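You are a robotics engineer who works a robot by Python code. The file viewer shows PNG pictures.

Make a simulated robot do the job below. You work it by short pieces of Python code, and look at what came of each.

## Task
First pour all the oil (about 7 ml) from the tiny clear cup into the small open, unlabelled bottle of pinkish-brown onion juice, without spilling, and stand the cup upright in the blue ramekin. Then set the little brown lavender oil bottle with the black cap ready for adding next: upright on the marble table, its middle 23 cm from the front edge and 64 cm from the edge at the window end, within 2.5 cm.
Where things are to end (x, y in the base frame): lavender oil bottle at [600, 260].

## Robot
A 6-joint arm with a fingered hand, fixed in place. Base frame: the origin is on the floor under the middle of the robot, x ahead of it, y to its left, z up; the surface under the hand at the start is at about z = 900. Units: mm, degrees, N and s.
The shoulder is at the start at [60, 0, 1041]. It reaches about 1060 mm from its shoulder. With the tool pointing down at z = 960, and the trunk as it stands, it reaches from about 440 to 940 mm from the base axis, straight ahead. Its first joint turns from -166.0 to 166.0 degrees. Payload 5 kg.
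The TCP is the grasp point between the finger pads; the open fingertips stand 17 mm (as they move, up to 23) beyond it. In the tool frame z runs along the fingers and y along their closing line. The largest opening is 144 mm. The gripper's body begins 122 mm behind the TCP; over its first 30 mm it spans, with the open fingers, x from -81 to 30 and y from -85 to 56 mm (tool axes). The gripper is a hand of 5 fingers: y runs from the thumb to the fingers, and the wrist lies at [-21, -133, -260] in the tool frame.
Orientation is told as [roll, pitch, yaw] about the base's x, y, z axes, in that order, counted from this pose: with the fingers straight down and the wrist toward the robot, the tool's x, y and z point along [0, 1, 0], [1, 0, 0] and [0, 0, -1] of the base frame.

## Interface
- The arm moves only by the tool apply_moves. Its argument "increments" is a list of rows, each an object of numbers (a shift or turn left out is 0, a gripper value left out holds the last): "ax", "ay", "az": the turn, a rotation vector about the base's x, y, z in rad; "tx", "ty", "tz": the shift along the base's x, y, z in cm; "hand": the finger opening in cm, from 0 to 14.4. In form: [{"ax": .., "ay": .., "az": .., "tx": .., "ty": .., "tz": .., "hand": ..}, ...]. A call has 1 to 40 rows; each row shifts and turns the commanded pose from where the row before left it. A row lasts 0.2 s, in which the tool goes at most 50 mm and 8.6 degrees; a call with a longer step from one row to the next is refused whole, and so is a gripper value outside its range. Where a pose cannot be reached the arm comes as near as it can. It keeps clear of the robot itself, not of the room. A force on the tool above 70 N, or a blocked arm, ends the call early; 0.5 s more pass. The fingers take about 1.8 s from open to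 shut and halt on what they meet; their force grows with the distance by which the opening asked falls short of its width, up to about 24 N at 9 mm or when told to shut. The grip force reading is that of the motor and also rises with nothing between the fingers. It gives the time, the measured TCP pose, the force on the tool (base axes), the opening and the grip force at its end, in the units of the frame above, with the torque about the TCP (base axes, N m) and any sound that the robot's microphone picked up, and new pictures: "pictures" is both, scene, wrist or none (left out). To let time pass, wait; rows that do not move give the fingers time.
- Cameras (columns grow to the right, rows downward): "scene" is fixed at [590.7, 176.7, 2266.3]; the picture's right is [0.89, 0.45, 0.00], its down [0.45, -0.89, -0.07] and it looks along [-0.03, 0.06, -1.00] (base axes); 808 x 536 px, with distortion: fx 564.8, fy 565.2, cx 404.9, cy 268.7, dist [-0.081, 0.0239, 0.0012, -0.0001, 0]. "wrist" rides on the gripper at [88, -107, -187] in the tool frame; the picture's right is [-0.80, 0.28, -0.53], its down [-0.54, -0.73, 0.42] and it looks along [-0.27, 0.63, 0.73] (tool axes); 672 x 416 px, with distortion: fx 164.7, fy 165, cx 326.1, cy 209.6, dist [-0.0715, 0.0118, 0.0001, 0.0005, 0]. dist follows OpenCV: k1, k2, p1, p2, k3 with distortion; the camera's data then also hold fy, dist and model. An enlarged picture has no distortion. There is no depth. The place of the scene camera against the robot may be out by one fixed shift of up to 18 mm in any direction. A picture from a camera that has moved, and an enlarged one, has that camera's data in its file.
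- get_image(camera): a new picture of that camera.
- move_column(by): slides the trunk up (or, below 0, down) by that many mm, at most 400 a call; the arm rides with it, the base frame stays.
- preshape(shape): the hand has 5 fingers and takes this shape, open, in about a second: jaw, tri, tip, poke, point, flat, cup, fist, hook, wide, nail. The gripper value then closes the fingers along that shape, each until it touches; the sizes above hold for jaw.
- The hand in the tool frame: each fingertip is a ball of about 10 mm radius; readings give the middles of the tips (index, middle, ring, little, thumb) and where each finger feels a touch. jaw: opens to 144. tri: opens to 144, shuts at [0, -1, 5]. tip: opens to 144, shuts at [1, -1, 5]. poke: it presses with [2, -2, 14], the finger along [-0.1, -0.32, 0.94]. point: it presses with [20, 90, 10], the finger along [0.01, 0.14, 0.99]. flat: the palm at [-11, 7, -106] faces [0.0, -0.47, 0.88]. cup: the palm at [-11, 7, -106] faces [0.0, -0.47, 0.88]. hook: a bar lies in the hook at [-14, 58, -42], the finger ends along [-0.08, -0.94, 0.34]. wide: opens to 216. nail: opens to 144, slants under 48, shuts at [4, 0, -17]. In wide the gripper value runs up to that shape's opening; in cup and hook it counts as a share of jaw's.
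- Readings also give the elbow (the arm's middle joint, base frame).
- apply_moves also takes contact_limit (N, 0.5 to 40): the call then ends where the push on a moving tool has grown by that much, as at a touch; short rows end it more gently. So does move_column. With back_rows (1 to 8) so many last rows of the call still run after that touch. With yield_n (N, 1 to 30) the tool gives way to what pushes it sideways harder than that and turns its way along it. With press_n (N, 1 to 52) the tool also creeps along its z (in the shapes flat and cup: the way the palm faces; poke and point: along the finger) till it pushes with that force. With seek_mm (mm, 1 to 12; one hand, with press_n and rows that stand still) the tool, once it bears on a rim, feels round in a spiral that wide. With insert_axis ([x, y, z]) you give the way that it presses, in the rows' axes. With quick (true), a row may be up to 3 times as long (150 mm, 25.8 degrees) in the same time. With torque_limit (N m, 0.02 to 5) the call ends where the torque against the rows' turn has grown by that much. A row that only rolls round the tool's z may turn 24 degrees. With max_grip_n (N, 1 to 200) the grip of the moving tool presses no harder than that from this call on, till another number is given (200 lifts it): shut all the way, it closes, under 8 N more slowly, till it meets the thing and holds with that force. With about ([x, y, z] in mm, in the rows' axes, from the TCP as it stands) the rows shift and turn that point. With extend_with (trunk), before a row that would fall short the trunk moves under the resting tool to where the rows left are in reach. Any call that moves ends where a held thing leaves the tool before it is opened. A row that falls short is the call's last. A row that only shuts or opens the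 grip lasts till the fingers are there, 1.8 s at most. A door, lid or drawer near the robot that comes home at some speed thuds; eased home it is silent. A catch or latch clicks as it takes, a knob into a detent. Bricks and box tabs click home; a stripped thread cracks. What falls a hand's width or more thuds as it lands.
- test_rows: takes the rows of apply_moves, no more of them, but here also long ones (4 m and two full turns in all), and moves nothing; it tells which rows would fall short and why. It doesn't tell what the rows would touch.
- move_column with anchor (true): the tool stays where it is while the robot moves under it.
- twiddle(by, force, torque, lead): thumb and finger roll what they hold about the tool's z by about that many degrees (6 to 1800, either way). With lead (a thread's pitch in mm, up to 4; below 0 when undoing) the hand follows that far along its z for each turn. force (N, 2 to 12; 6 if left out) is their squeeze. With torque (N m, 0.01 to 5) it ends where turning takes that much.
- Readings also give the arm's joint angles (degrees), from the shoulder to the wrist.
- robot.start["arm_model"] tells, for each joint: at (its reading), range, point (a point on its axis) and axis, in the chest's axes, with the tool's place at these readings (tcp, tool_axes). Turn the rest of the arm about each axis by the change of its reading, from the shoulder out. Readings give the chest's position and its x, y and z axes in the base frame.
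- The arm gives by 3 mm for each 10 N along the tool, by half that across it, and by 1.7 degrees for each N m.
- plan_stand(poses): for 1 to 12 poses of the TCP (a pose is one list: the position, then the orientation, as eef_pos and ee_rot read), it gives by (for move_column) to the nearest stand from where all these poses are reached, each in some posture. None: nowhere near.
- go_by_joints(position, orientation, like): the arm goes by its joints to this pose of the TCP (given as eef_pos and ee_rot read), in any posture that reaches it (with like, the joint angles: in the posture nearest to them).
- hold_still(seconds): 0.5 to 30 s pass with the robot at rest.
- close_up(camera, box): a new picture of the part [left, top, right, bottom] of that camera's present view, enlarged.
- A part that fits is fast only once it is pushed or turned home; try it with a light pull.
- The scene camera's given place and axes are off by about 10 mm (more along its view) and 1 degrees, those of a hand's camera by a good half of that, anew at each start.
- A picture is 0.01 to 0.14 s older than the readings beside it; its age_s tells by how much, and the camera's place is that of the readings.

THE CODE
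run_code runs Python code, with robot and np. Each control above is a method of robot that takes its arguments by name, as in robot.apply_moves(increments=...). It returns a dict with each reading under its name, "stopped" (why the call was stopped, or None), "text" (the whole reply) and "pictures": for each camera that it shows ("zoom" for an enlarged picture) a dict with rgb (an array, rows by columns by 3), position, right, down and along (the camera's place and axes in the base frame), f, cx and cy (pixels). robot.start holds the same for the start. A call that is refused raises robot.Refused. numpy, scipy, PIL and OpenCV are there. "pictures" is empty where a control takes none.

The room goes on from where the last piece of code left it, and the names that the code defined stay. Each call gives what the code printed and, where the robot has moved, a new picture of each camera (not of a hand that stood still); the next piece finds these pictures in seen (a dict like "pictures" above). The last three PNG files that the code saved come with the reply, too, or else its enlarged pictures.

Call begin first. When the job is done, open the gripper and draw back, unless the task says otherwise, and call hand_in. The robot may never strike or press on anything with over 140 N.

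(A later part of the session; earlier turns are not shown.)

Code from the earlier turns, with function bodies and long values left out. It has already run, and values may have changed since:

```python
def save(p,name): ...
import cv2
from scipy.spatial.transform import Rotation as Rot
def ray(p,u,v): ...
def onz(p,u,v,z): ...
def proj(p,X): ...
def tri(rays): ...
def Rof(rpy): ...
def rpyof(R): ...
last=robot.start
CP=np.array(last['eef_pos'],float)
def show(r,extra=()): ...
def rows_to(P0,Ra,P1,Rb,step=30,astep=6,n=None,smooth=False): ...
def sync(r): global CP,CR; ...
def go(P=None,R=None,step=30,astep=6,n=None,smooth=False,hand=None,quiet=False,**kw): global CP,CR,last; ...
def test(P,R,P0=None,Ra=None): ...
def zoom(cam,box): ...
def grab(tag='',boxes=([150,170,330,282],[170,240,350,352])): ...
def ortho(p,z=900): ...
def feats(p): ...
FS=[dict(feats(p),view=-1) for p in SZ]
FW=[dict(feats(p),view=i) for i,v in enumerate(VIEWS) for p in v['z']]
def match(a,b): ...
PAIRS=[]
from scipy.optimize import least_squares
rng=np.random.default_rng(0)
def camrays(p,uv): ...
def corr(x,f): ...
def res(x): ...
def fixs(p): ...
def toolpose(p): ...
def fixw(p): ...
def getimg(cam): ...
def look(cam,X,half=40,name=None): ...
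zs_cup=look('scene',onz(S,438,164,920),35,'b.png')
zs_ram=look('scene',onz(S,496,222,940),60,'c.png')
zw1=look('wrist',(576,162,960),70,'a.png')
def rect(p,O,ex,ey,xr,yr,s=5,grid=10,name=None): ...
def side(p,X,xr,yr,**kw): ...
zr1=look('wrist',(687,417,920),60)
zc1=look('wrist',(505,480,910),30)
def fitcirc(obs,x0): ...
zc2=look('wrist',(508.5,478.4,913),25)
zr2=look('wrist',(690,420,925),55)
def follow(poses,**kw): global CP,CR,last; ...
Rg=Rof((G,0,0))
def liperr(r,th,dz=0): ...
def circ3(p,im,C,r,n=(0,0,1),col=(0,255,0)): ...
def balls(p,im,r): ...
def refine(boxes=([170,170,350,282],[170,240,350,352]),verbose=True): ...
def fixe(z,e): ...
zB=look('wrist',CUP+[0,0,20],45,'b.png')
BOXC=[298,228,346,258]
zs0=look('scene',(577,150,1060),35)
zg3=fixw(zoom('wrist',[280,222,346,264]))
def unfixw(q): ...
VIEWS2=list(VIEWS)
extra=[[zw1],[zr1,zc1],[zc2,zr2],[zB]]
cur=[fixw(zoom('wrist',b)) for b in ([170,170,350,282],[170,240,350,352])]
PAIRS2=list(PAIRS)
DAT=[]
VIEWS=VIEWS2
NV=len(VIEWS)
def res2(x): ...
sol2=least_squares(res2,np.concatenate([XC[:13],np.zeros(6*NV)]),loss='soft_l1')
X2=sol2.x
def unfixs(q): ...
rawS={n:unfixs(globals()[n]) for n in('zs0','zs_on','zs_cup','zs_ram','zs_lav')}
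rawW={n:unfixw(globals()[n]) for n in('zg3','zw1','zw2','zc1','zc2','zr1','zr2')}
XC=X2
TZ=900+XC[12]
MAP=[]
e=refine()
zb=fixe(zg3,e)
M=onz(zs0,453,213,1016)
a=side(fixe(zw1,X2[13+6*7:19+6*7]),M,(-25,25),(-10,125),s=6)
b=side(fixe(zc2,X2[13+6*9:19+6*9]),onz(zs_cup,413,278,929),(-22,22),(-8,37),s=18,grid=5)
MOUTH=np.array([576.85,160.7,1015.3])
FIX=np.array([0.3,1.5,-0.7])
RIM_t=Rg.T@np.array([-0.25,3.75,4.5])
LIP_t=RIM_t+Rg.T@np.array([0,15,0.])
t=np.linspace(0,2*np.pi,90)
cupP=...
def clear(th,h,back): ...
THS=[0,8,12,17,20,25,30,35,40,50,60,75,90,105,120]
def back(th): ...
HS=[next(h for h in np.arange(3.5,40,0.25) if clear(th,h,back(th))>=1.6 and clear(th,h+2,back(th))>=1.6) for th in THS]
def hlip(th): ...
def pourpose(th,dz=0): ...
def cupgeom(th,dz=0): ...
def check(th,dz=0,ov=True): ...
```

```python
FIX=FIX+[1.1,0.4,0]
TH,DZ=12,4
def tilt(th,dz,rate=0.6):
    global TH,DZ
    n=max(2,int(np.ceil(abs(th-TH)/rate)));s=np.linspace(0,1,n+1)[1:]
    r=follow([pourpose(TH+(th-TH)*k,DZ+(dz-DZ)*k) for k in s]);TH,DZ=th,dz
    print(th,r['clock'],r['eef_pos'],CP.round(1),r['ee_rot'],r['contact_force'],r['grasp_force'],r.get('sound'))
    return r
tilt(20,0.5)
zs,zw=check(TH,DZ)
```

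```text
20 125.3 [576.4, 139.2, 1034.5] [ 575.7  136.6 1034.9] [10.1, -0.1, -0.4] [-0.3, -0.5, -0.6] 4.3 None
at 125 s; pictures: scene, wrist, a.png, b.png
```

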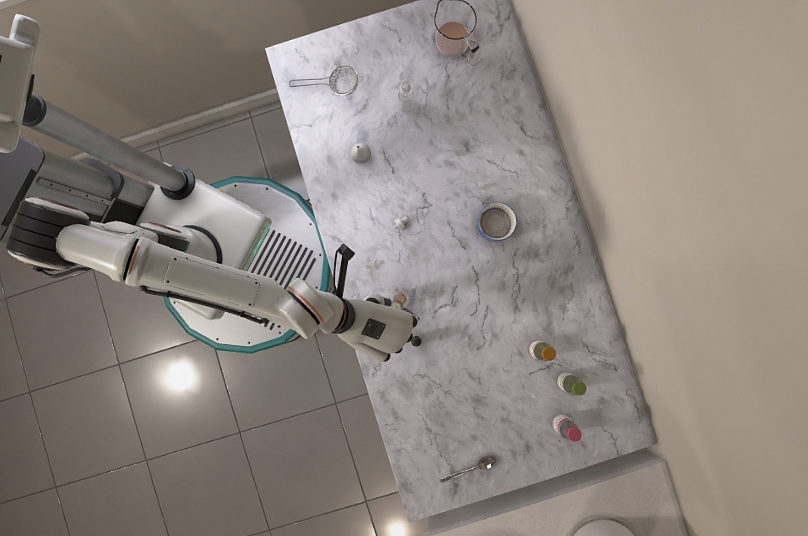

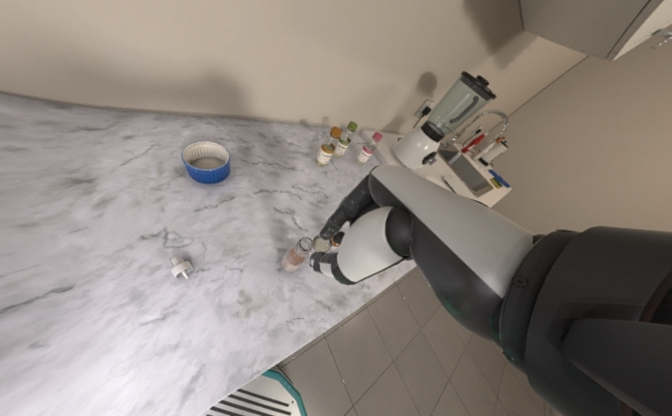

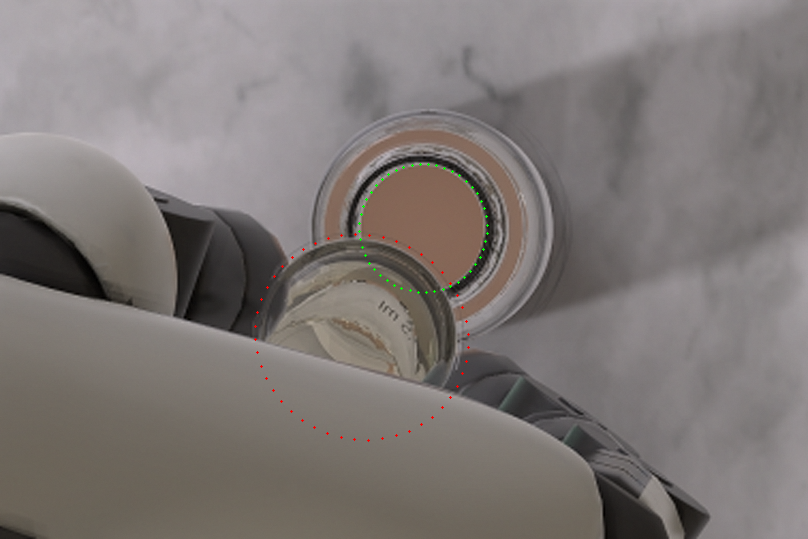

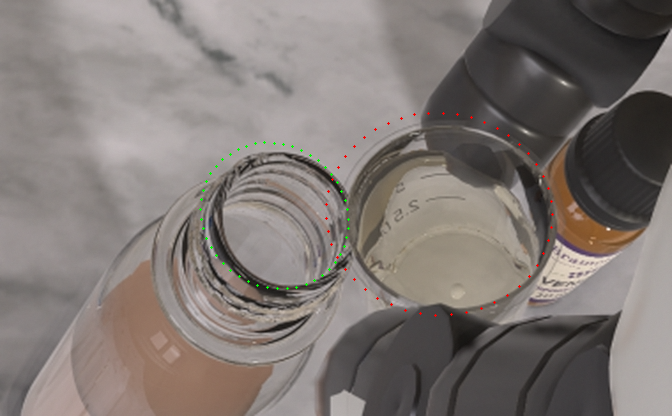

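```python
FIX=FIX+[-0.4,-0.2,0]
tilt(28,0)
zs,zw=check(TH,DZ,ov=False)
```

```text
28 128.8 [575.7, 139.2, 1030.5] [ 576.1  137.4 1033.1] [2.3, 0.0, -0.3] [-0.9, -0.8, -1.1] 4.6 None
at 129 s; pictures: scene, wrist, a.png, b.png
```

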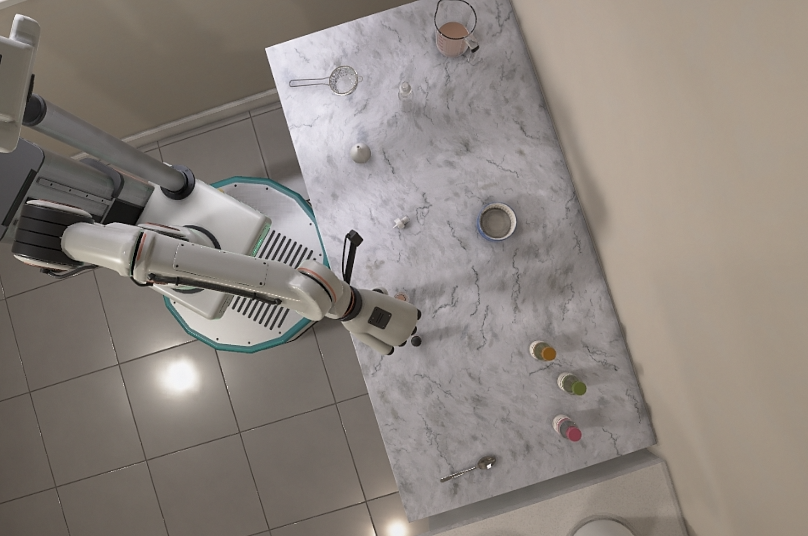

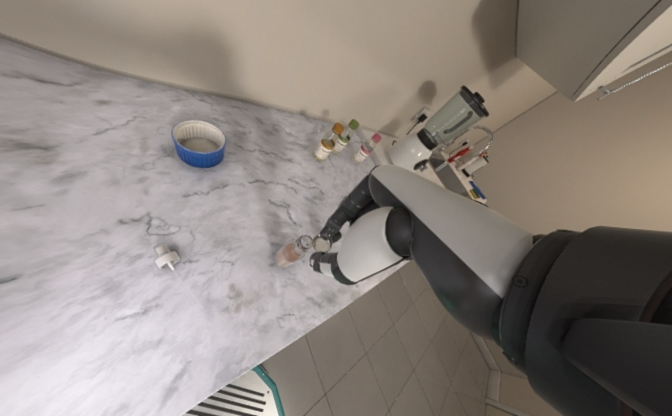

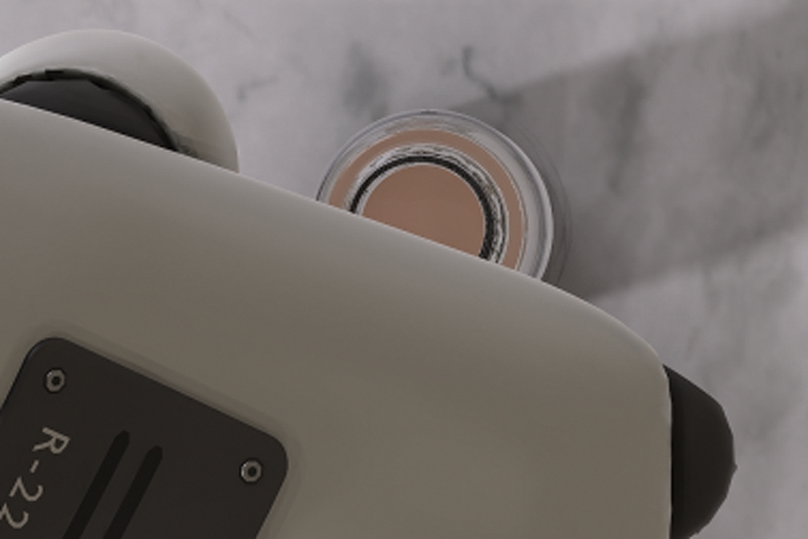

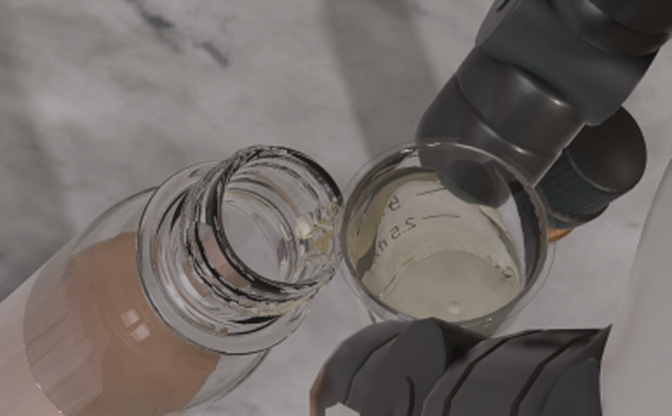

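```python
o,d=ray(zb,428.5,207);rim0=o+d*(1078.0-o[2])/d[2]
RIM_v=zb['R'].T@(rim0-zb['P']);LIP_v=RIM_v+zb['R'].T@np.array([0,15,0.]);N_v=zb['R'].T@np.array([0,0,1.])
print(rim0,RIM_v,RIM_t)
def where(name='b.png',half=22):
    e=refine(boxes=([170,170,350,282],[150,220,330,332]),verbose=True)
    z=fixe(look('wrist',MOUTH+[0,-4,4],half),e)
    L=z['P']+z['R']@LIP_v
    print('lip - mouth',(L-MOUTH).round(1),'want',(cupgeom(TH,DZ)[0]-MOUTH).round(1))
    im=z['rgb'].copy();circ3(z,im,MOUTH,10.8);circ3(z,im,z['P']+z['R']@RIM_v,15,z['R']@N_v,(255,0,0));save(im,name)
    return z
z=where()
```

```text
[ 576.86005721  140.07547038 1078.        ] [ 3.55659474 -1.14192174 -2.00116793] [ 5.49759526 -0.25       -2.02211432]
n 1134 tool err [-0.06  1.64 -1.04  0.02  0.04  0.02] rms 0.24
lip - mouth [-0.5 -3.4 11.9] want [ 0.  -2.9 12.3]
at 130 s; pictures: b.png
```

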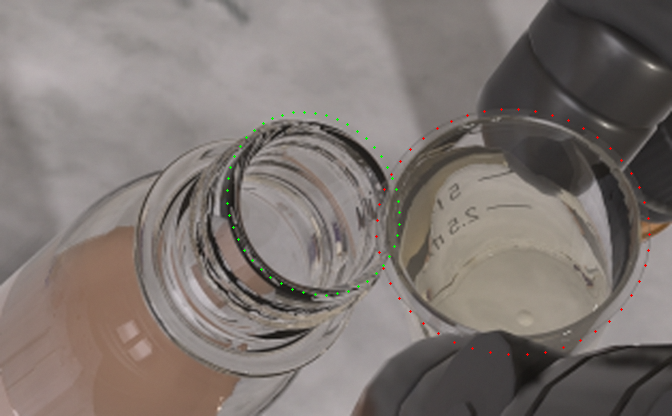

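```python
save(cv2.resize(zw['rgb'][140:330,210:420],None,fx=4,fy=4,interpolation=cv2.INTER_CUBIC),'a.png')
z=look('wrist',(577,160,950),70,'b.png')
```

```text
at 130 s; pictures: a.png, b.png
```

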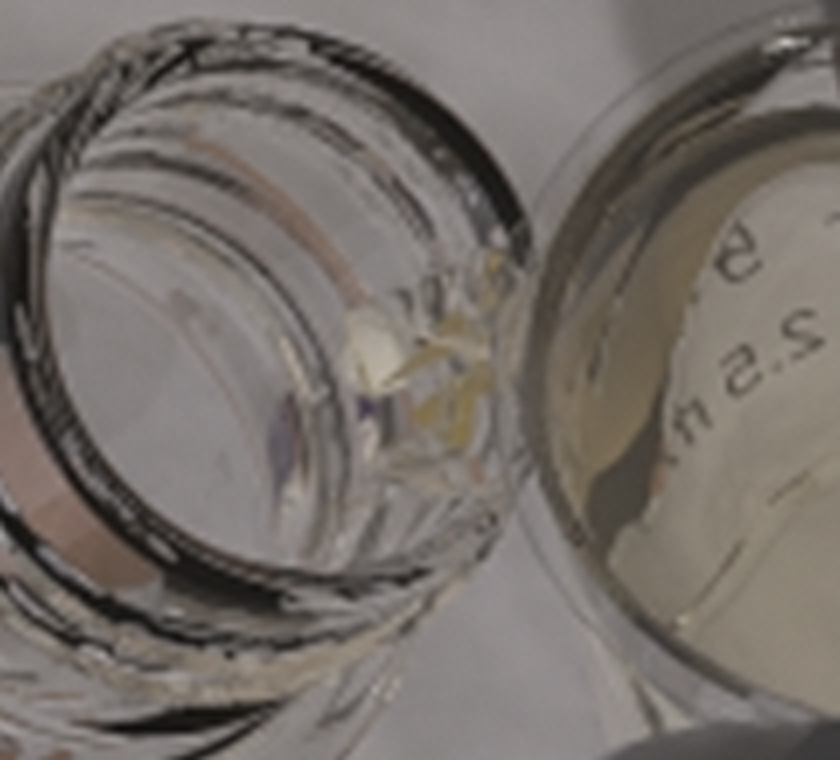

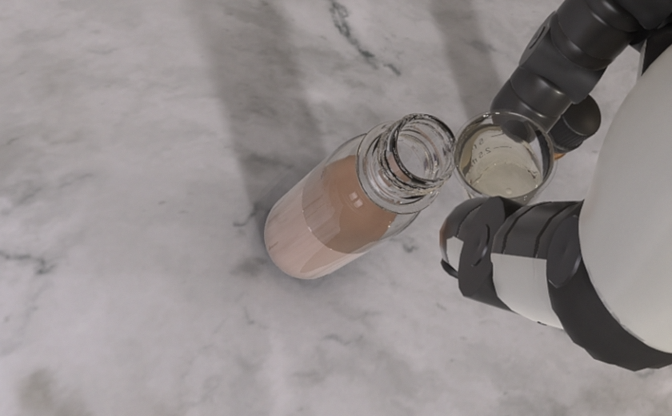

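```python
FIX=FIX+[-0.4,-0.4,0]
BOXP=[288,228,338,259]
tilt(36,0)
z1=fixw(zoom('wrist',BOXP));save(z1,'a.png')
z=where()
z=look('wrist',(577,160,950),70,'c.png')
```

```text
36 132.8 [575.9, 141.9, 1032.3] [ 576.5  138.9 1032.9] [-6.2, 0.2, -0.3] [0.0, 0.1, -0.9] 4.5 None
n 1003 tool err [-0.22  1.47  1.57  0.02  0.03  0.04] rms 0.27
lip - mouth [ 0.3 -2.2  9.9] want [ 0.  -2.7  9.5]
at 134 s; pictures: scene, wrist, a.png, b.png, c.png
```

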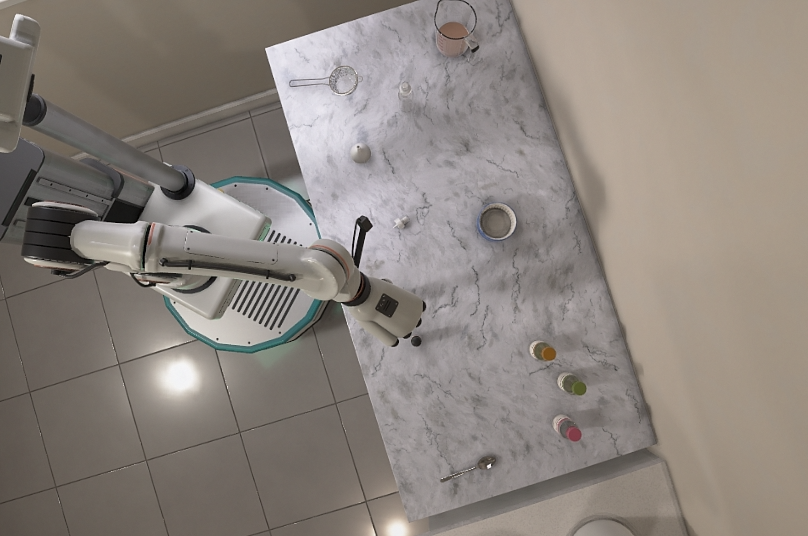

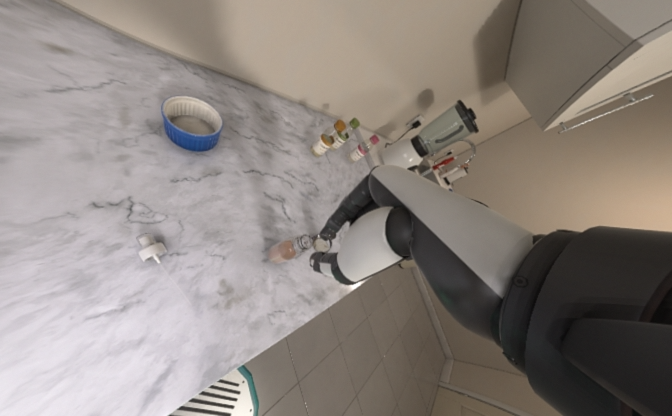

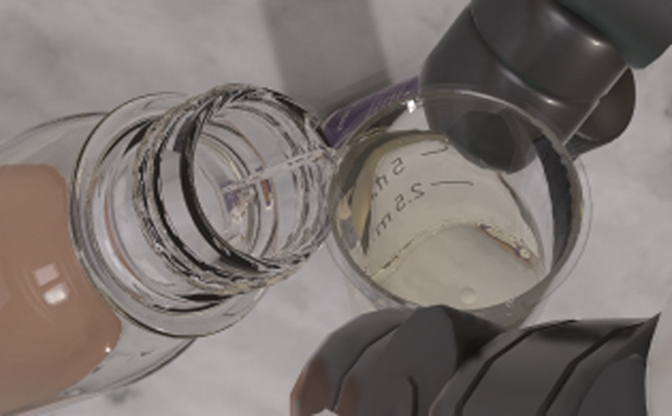

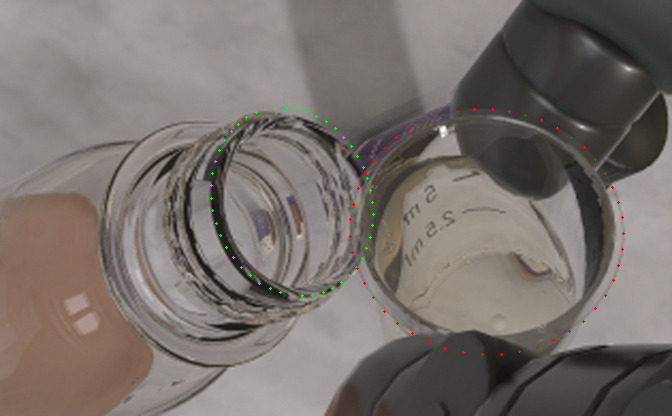

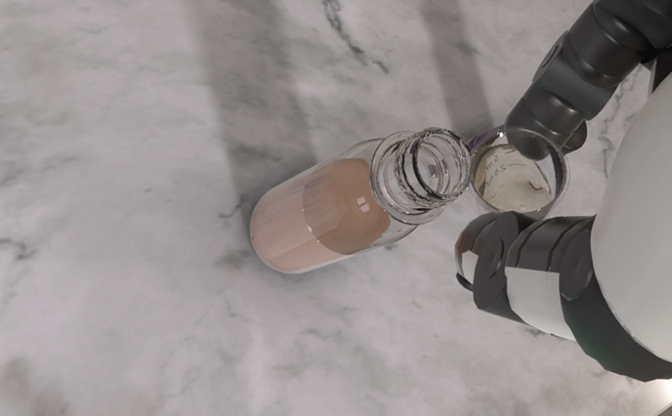

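```python
tilt(50,0)
z1=fixw(zoom('wrist',BOXP));save(z1,'a.png')
z=where()
z=look('wrist',(577,160,950),70,'c.png')
```

```text
50 139.2 [577.8, 143.1, 1031.7] [ 576.5  141.4 1033.5] [-19.9, -0.1, -0.5] [0.6, -0.4, 0.4] 4.0 None
n 757 tool err [ 0.49  1.58  0.35 -0.16  0.03 -0.02] rms 0.24
lip - mouth [ 0.  -2.2  5.3] want [ 0.  -2.5  6. ]
at 140 s; pictures: scene, wrist, a.png, b.png, c.png
```

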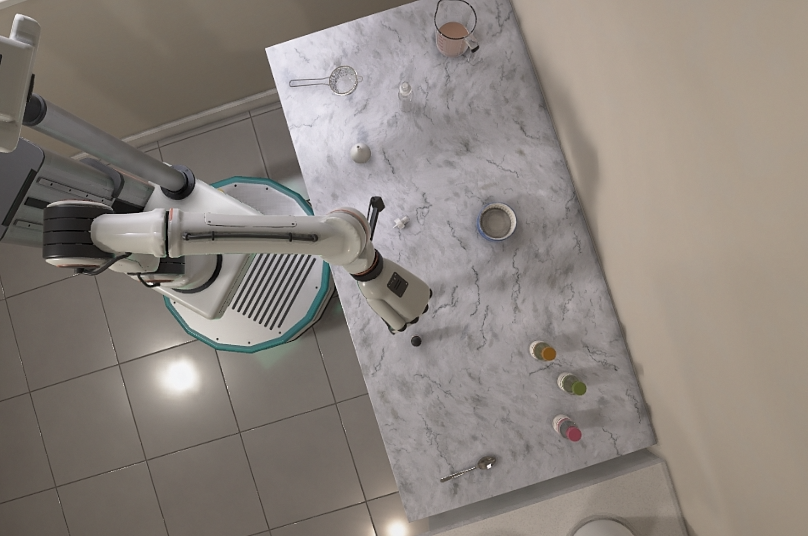

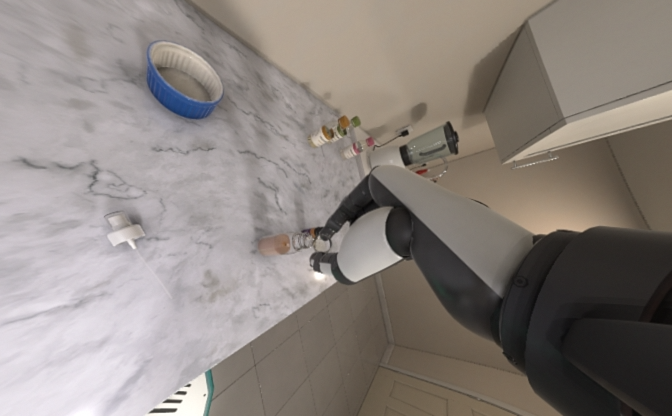

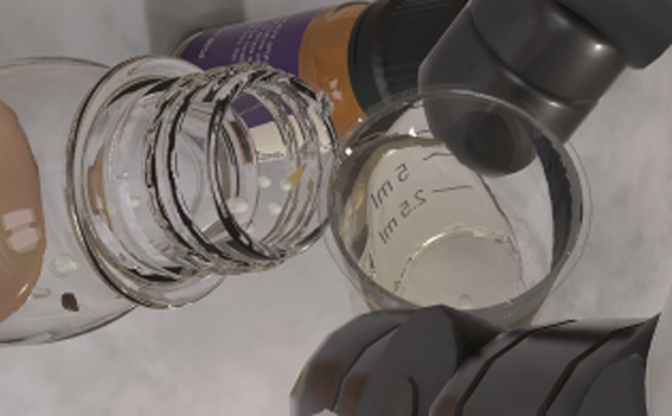

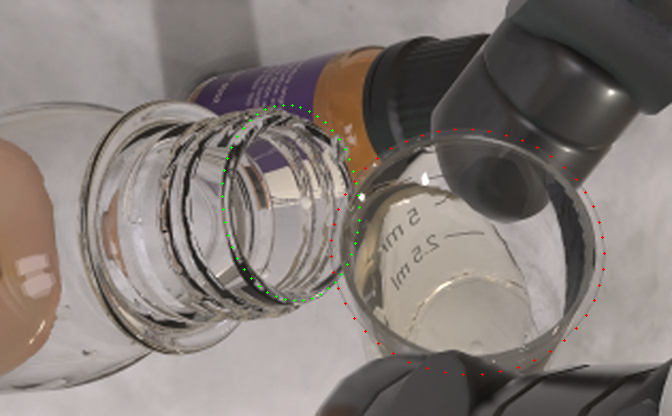

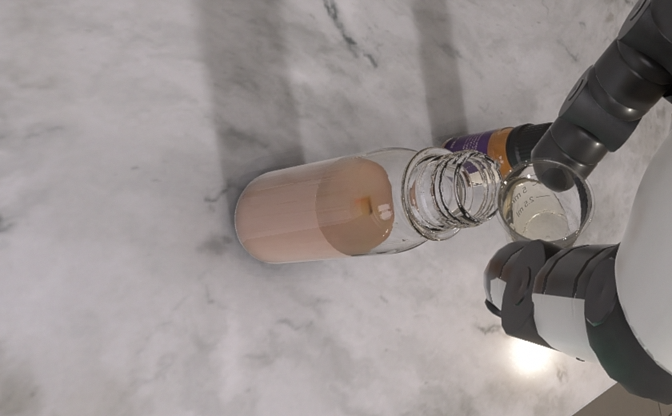

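```python
tilt(70,0.5)
z1=fixw(zoom('wrist',BOXP));save(z1,'a.png')
try: z=where()
except Exception as ex: print(ex)
z=look('wrist',(577,160,950),70,'c.png')
```

```text
70 148.1 [576.5, 147.0, 1034.9] [ 576.5  146.4 1036.3] [-40.2, 0.0, -0.2] [-0.1, -0.7, 1.2] 3.3 None
n 485 tool err [ 0.2  -0.11  1.3  -0.13 -0.02 -0.02] rms 0.25
lip - mouth [ 0.  -3.5  4.7] want [ 0.  -2.3  4.2]
at 149 s; pictures: scene, wrist, a.png, b.png, c.png
```

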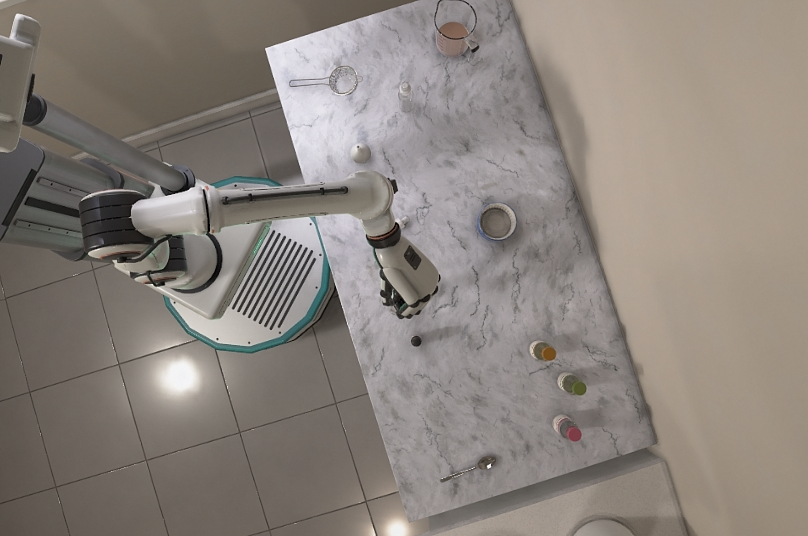

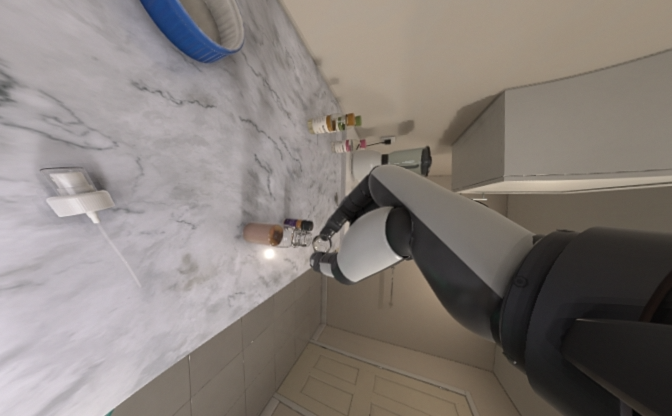

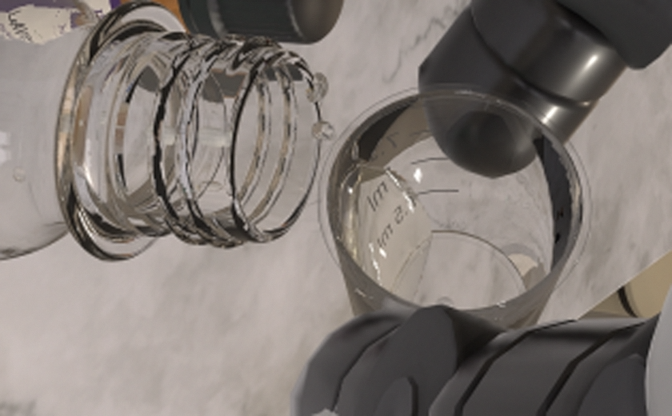

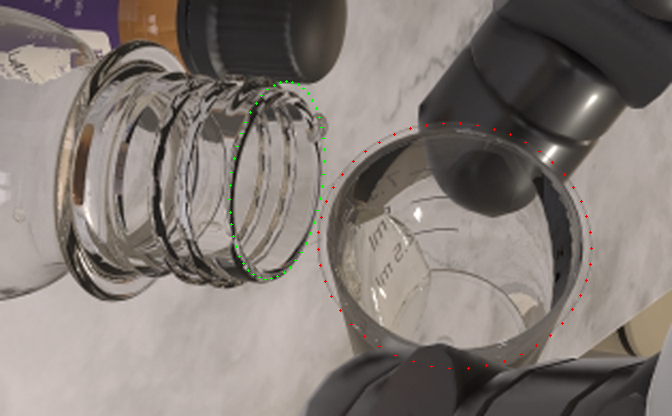

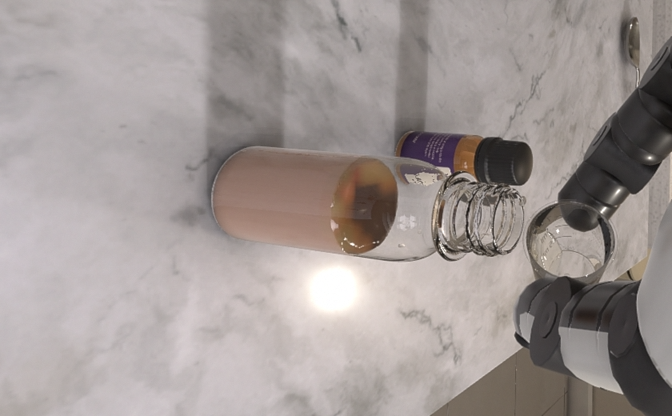

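```python
FIX=FIX+[0.3,-1.5,0]
tilt(90,0)
z1=fixw(zoom('wrist',BOXP));save(z1,'a.png')
z=look('scene',MOUTH,30,'b.png')
z=look('wrist',(577,160,960),70,'c.png')
```

```text
90 156.4 [577.3, 157.1, 1036.4] [ 576.2  154.2 1038.2] [-59.8, -0.3, 0.0] [1.0, -0.3, -0.4] 3.9 None
at 157 s; pictures: scene, wrist, a.png, b.png, c.png
```

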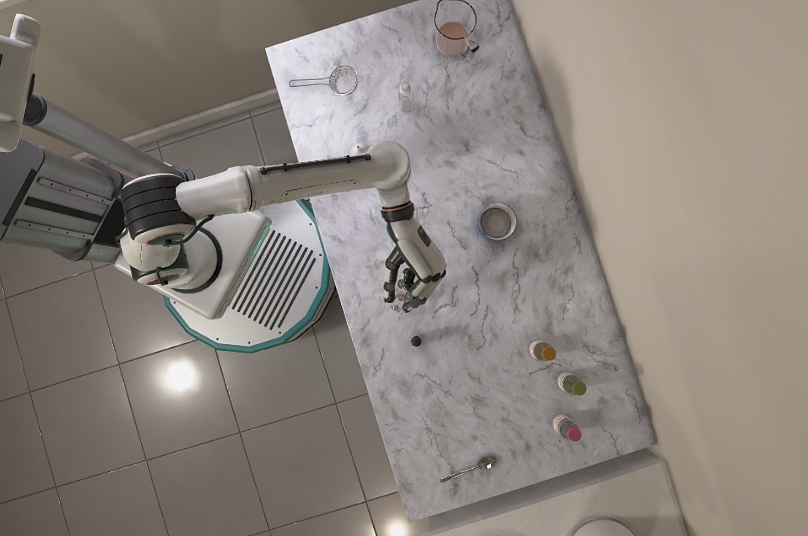

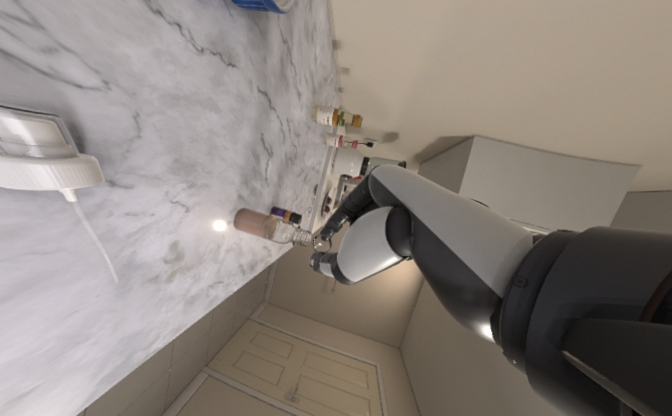

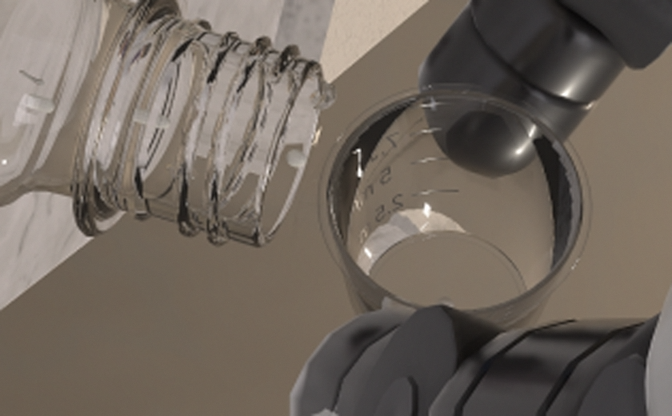

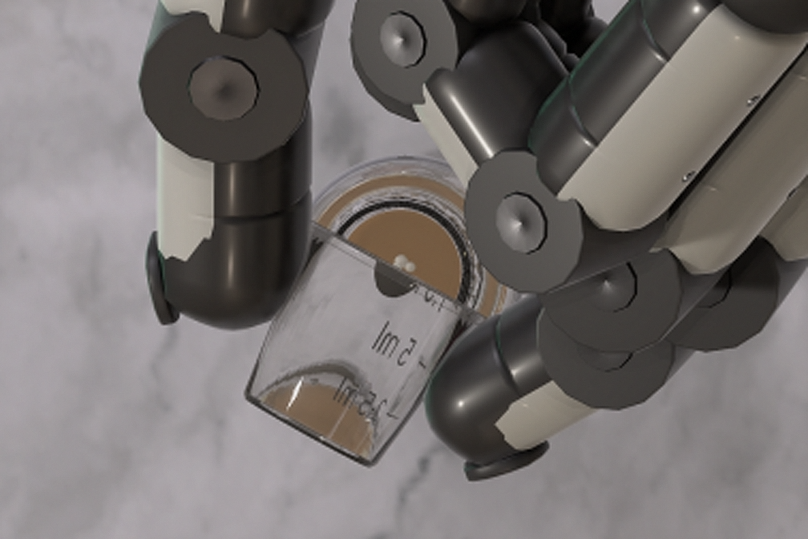

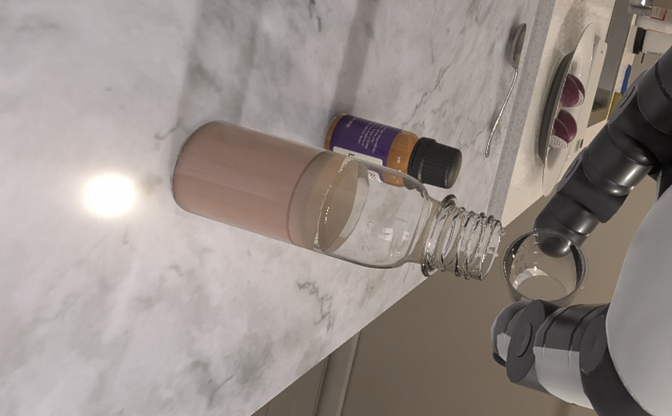

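```python
tilt(112,0.5,rate=1.0)
robot.hold_still(seconds=8)
z1=fixw(zoom('wrist',BOXP));save(z1,'a.png')
z=look('scene',MOUTH,30,'b.png')
z=look('wrist',(577,160,960),70)
side(z,MOUTH,(-30,30),(-10,125),s=6,grid=5,name='c.png')
```

```text
112 162.6 [578.3, 164.0, 1038.0] [ 576.2  161.7 1039.1] [-81.9, -0.2, -0.3] [-0.7, -0.1, -0.7] 3.9 None
at 171 s; pictures: scene, wrist, a.png, b.png, c.png
```

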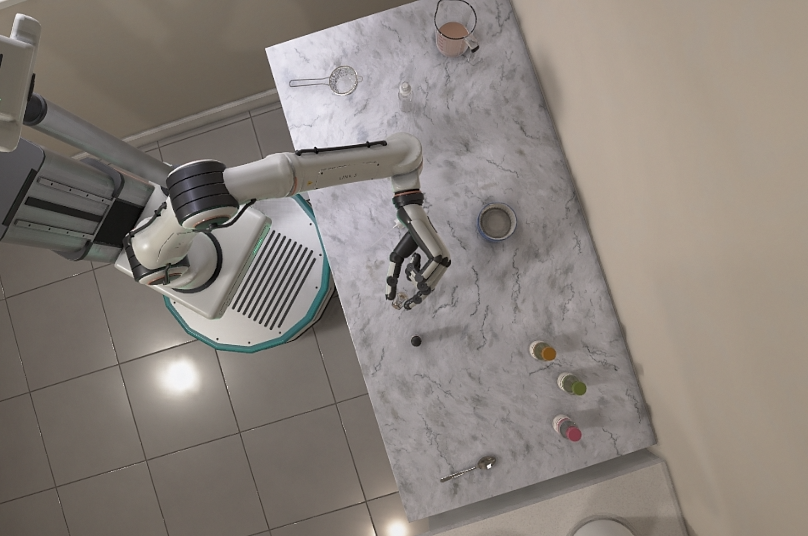

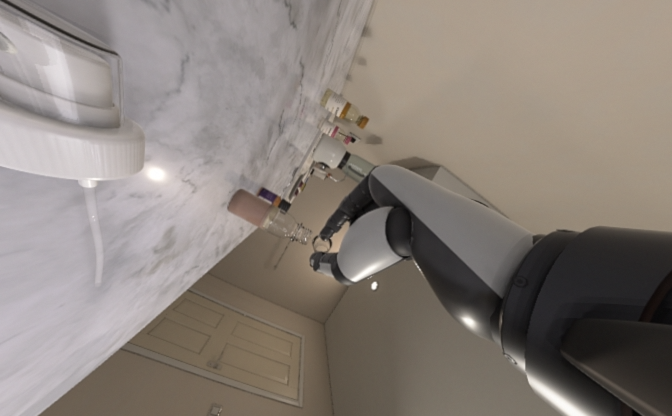

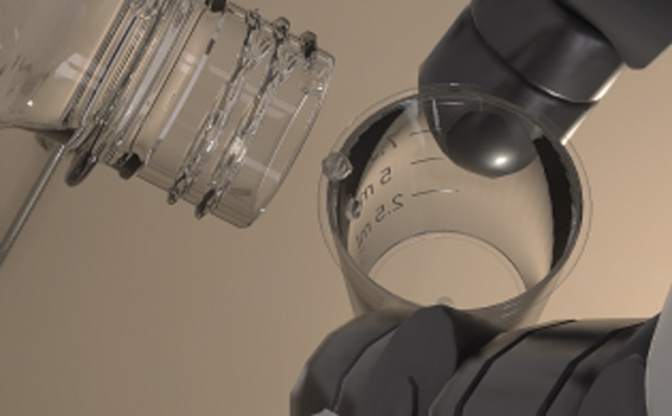

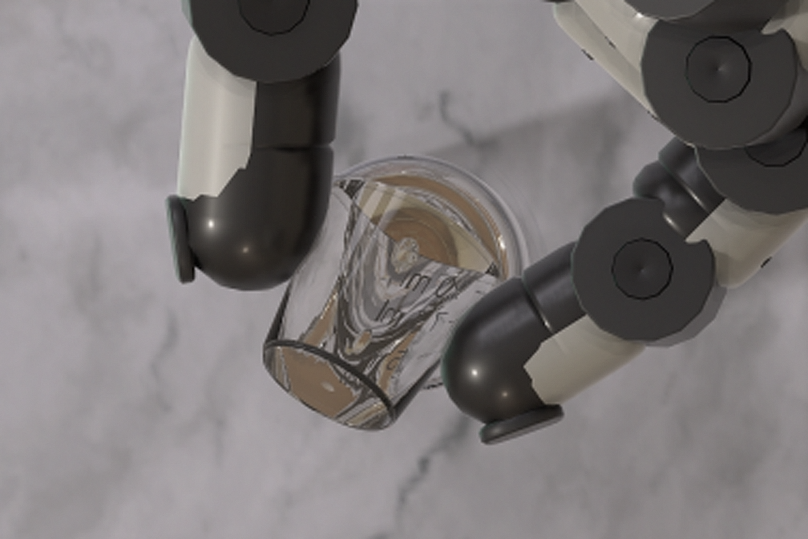

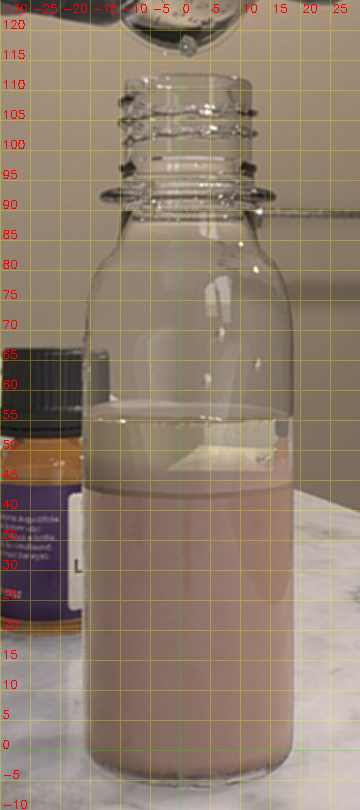

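```python
ims=[]
for i in range(3):
    robot.hold_still(seconds=8)
    ims.append(fixw(zoom('wrist',BOXP))['rgb'][40:320,180:610])
save(np.vstack(ims),'a.png')
```

```text
at 195 s; pictures: scene, wrist, a.png
```

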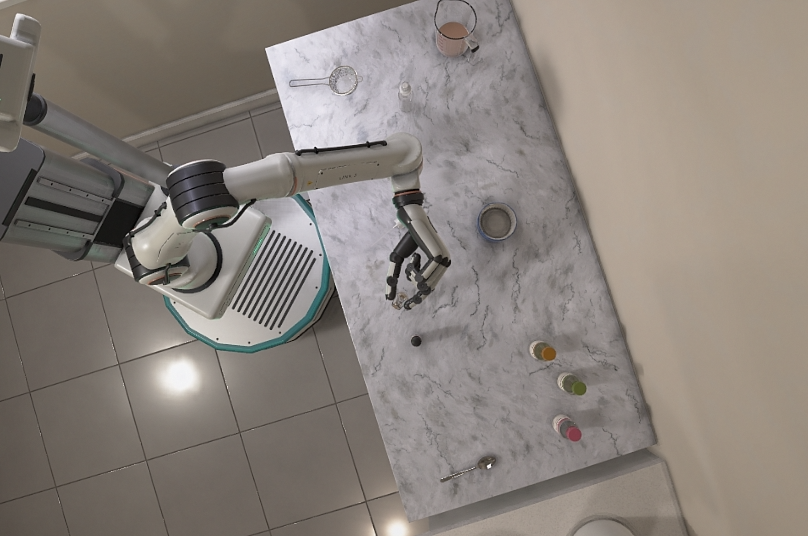

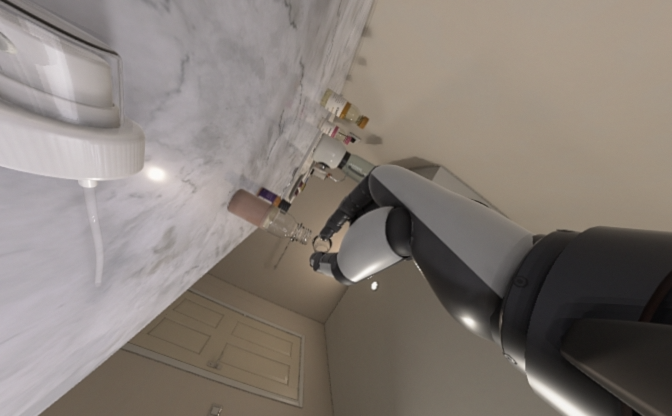

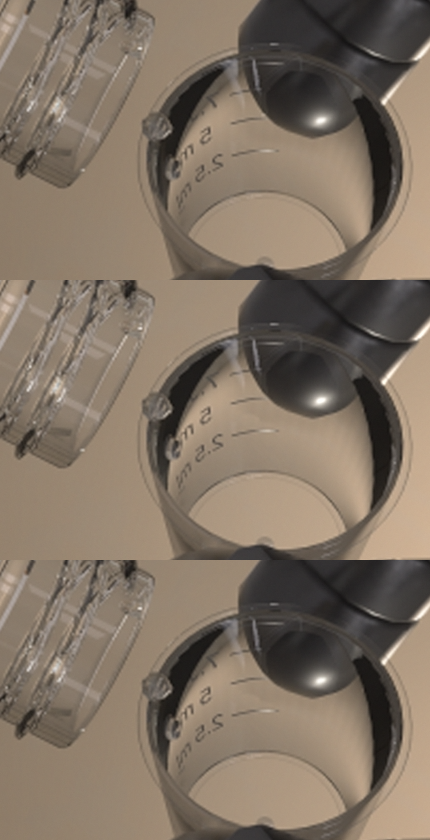

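```python
tilt(60,8,rate=2)
tilt(0,15,rate=2)
go(CP+[0,0,25],Rg,quiet=True)
z1=fixw(zoom('wrist',BOXC));save(z1,'a.png')
go((660,330,1080),Rg,smooth=True,step=20)
z=look('wrist',(577,160,930),80,'c.png')
```

```text
60 200.3 [576.9, 144.4, 1041.7] [ 576.2  145.2 1042.2] [-29.9, -0.2, -0.4] [-0.1, -0.9, 0.5] 3.9 None
0 206.6 [576.4, 139.2, 1052.4] [ 576.2  139.1 1053.8] [30.0, 0.3, -0.5] [1.1, -0.1, 0.9] 4.5 None
{'stopped': None, 'clock': 212.3, 'eef_pos': [659.9, 332.1, 1079.1], 'ee_rot': [29.8, 0.1, -0.5], 'contact_force': [-0.1, 0.1, -0.5], 'grip_width': 18.3, 'grasp_force': 3.9, 'joint angles': [-21.4, 9.6, 0.0, 98.1, 10.1, 32.4, 11.0], 'elbow': [153.1, 35.8, 1386.5]}
at 212 s; pictures: scene, wrist, a.png, c.png
```

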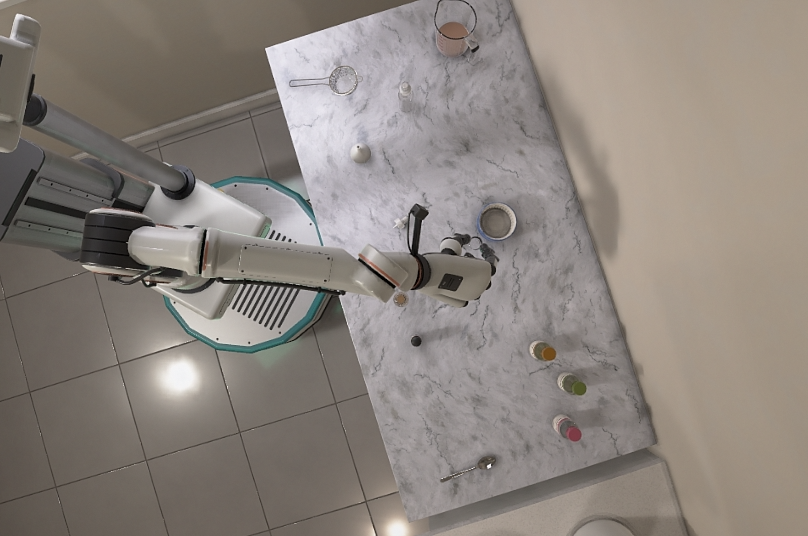

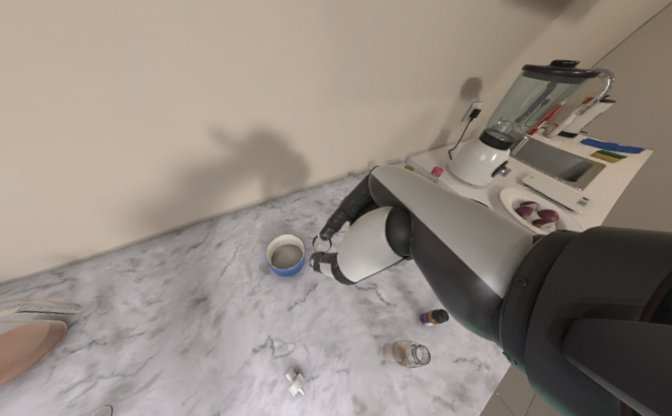

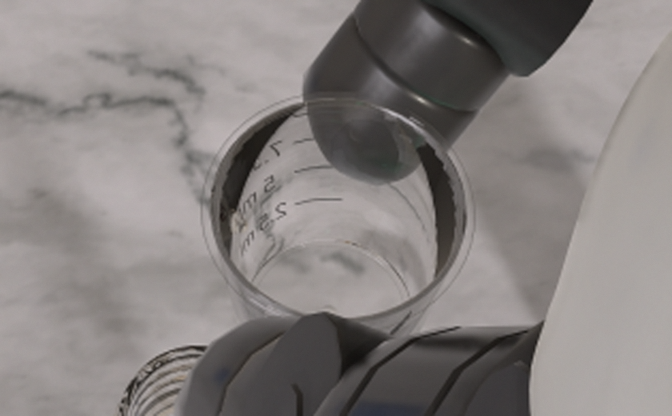

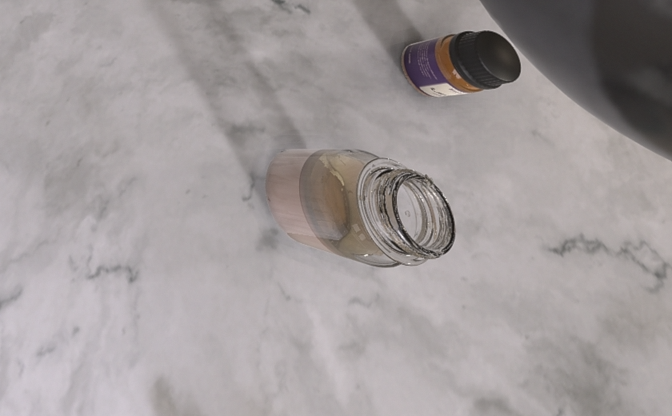

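```python
print('ram rim outer',fitcirc([(zs_ram,[(415,65),(620,265),(215,262),(560,122),(565,402),(275,120)]),(zr1,[(372,22),(507,200),(470,80),(470,305),(420,334)])],[687,417,945,45]))
print('ram rim inner',fitcirc([(zs_ram,[(239,265),(400,438),(290,390),(420,84),(600,265)]),(zr1,[(296,140),(330,255),(390,315),(320,60),(488,200)])],[687,417,945,40]))
print('ram floor',fitcirc([(zs_ram,[(400,120),(562,280),(515,170),(290,160),(520,395)]),(zr1,[(330,88),(375,130),(402,200),(398,260),(380,300)])],[687,417,905,35]))
go((560,470,1000),Rg,smooth=True,step=20,quiet=True)
go((560,470,934),Rg,smooth=True,step=10,quiet=True)
r=go((560,470,922.5),Rg,n=16,contact_limit=1.5)
r=robot.hold_still(seconds=0.6);show(r,('mean force',))
z1=fixw(zoom('wrist',BOXC));save(z1,'a.png')
e=refine();print(fixe(z1,e)['P'])
```

```text
ram rim outer (array([688.34, 420.37, 948.9 ,  44.11]), np.float64(2.18))
ram rim inner (array([688.71, 420.11, 946.07,  39.39]), np.float64(2.21))
ram floor (array([688.66, 420.36, 911.71,  37.11]), np.float64(0.52))
{'stopped': None, 'clock': 221.5, 'eef_pos': [561.0, 470.6, 922.9], 'ee_rot': [29.8, 0.1, -0.5], 'contact_force': [-0.6, 0.3, -0.9], 'grip_width': 18.3, 'grasp_force': 3.9, 'joint angles': [-41.3, 17.5, 0.0, 111.5, -51.2, 8.9, 95.9], 'elbow': [169.1, 92.8, 1366.9]}
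{'stopped': None, 'clock': 222.1, 'eef_pos': [561.0, 470.6, 922.9], 'ee_rot': [29.8, 0.1, -0.5], 'contact_force': [0.1, 0.3, 0.6], 'grip_width': 18.3, 'grasp_force': 4.0, 'joint angles': [-41.3, 17.5, 0.0, 111.5, -51.2, 9.0, 95.9], 'elbow': [169.1, 92.8, 1366.9], 'mean force': [-0.54, -0.28, -0.15]}
n 585 tool err [ 0.79 -1.34  1.67  0.01 -0.   -0.01] rms 0.25
[561.26307534 468.82731027 924.45372147]
at 222 s; pictures: scene, wrist, a.png
```

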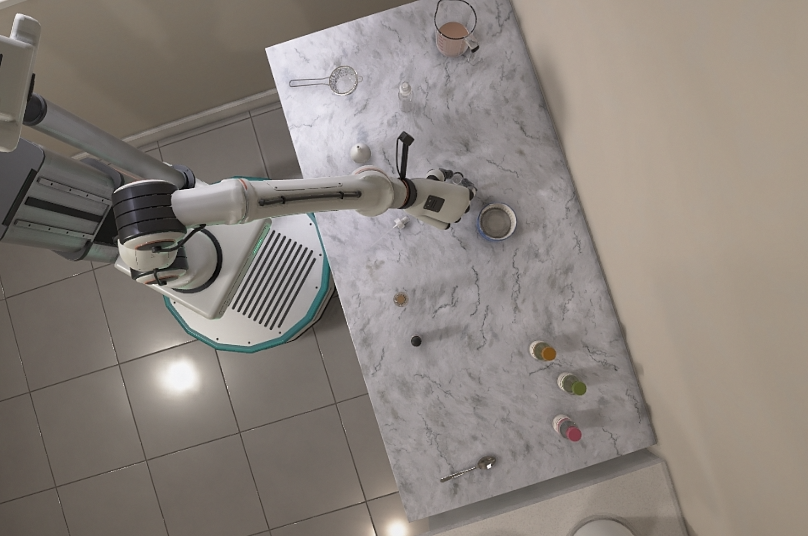

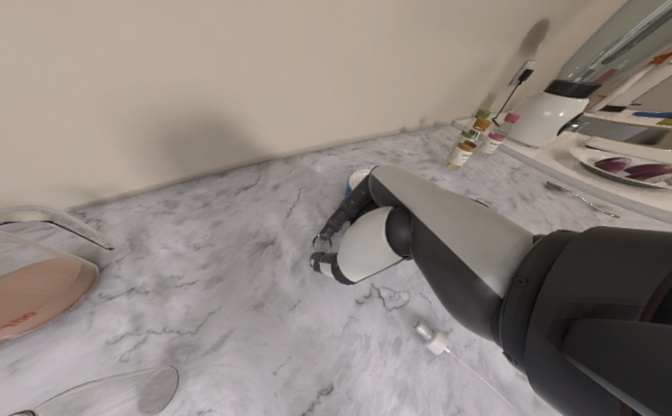

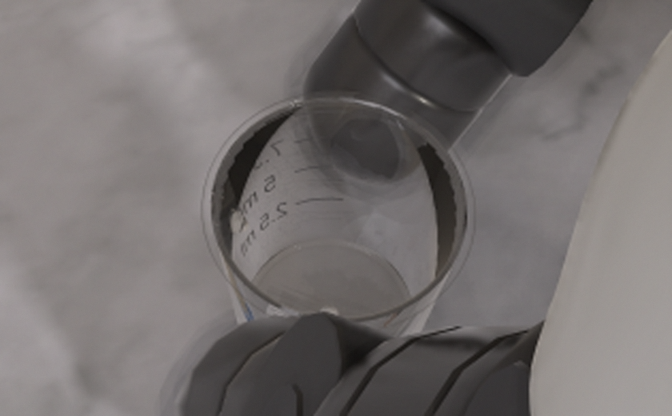

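```python
r=robot.apply_moves(increments=[{'hand':4.2},{},{}]);show(r)
z1=fixw(zoom('wrist',BOXC));save(z1,'a.png')
go(CP+[0,0,60],Rg,step=10,quiet=True)
RAM=np.array([688.6,420.3,911.7])
go((688,420,1010),(0,0,0),hand=33,step=20)
zc=look('scene',(560,474,920),35,'b.png')
z=look('wrist',RAM+[0,0,50],75,'c.png')
```

```text
{'stopped': None, 'clock': 224.1, 'eef_pos': [561.0, 470.6, 923.0], 'ee_rot': [29.8, 0.1, -0.5], 'contact_force': [-0.6, 0.3, 1.1], 'grip_width': 39.4, 'grasp_force': 0.1, 'joint angles': [-41.3, 17.5, 0.0, 111.5, -51.2, 9.0, 95.9], 'elbow': [169.1, 92.8, 1366.9]}
{'stopped': None, 'clock': 227.7, 'eef_pos': [687.5, 421.2, 1009.9], 'ee_rot': [0.2, 0.2, -0.4], 'contact_force': [-1.0, 0.6, 0.3], 'grip_width': 33.0, 'grasp_force': 0.0, 'joint angles': [-38.8, 32.9, 0.0, 68.9, -44.7, 60.3, 35.5], 'elbow': [235.8, 140.2, 1317.0]}
at 228 s; pictures: scene, wrist, a.png, b.png, c.png
```

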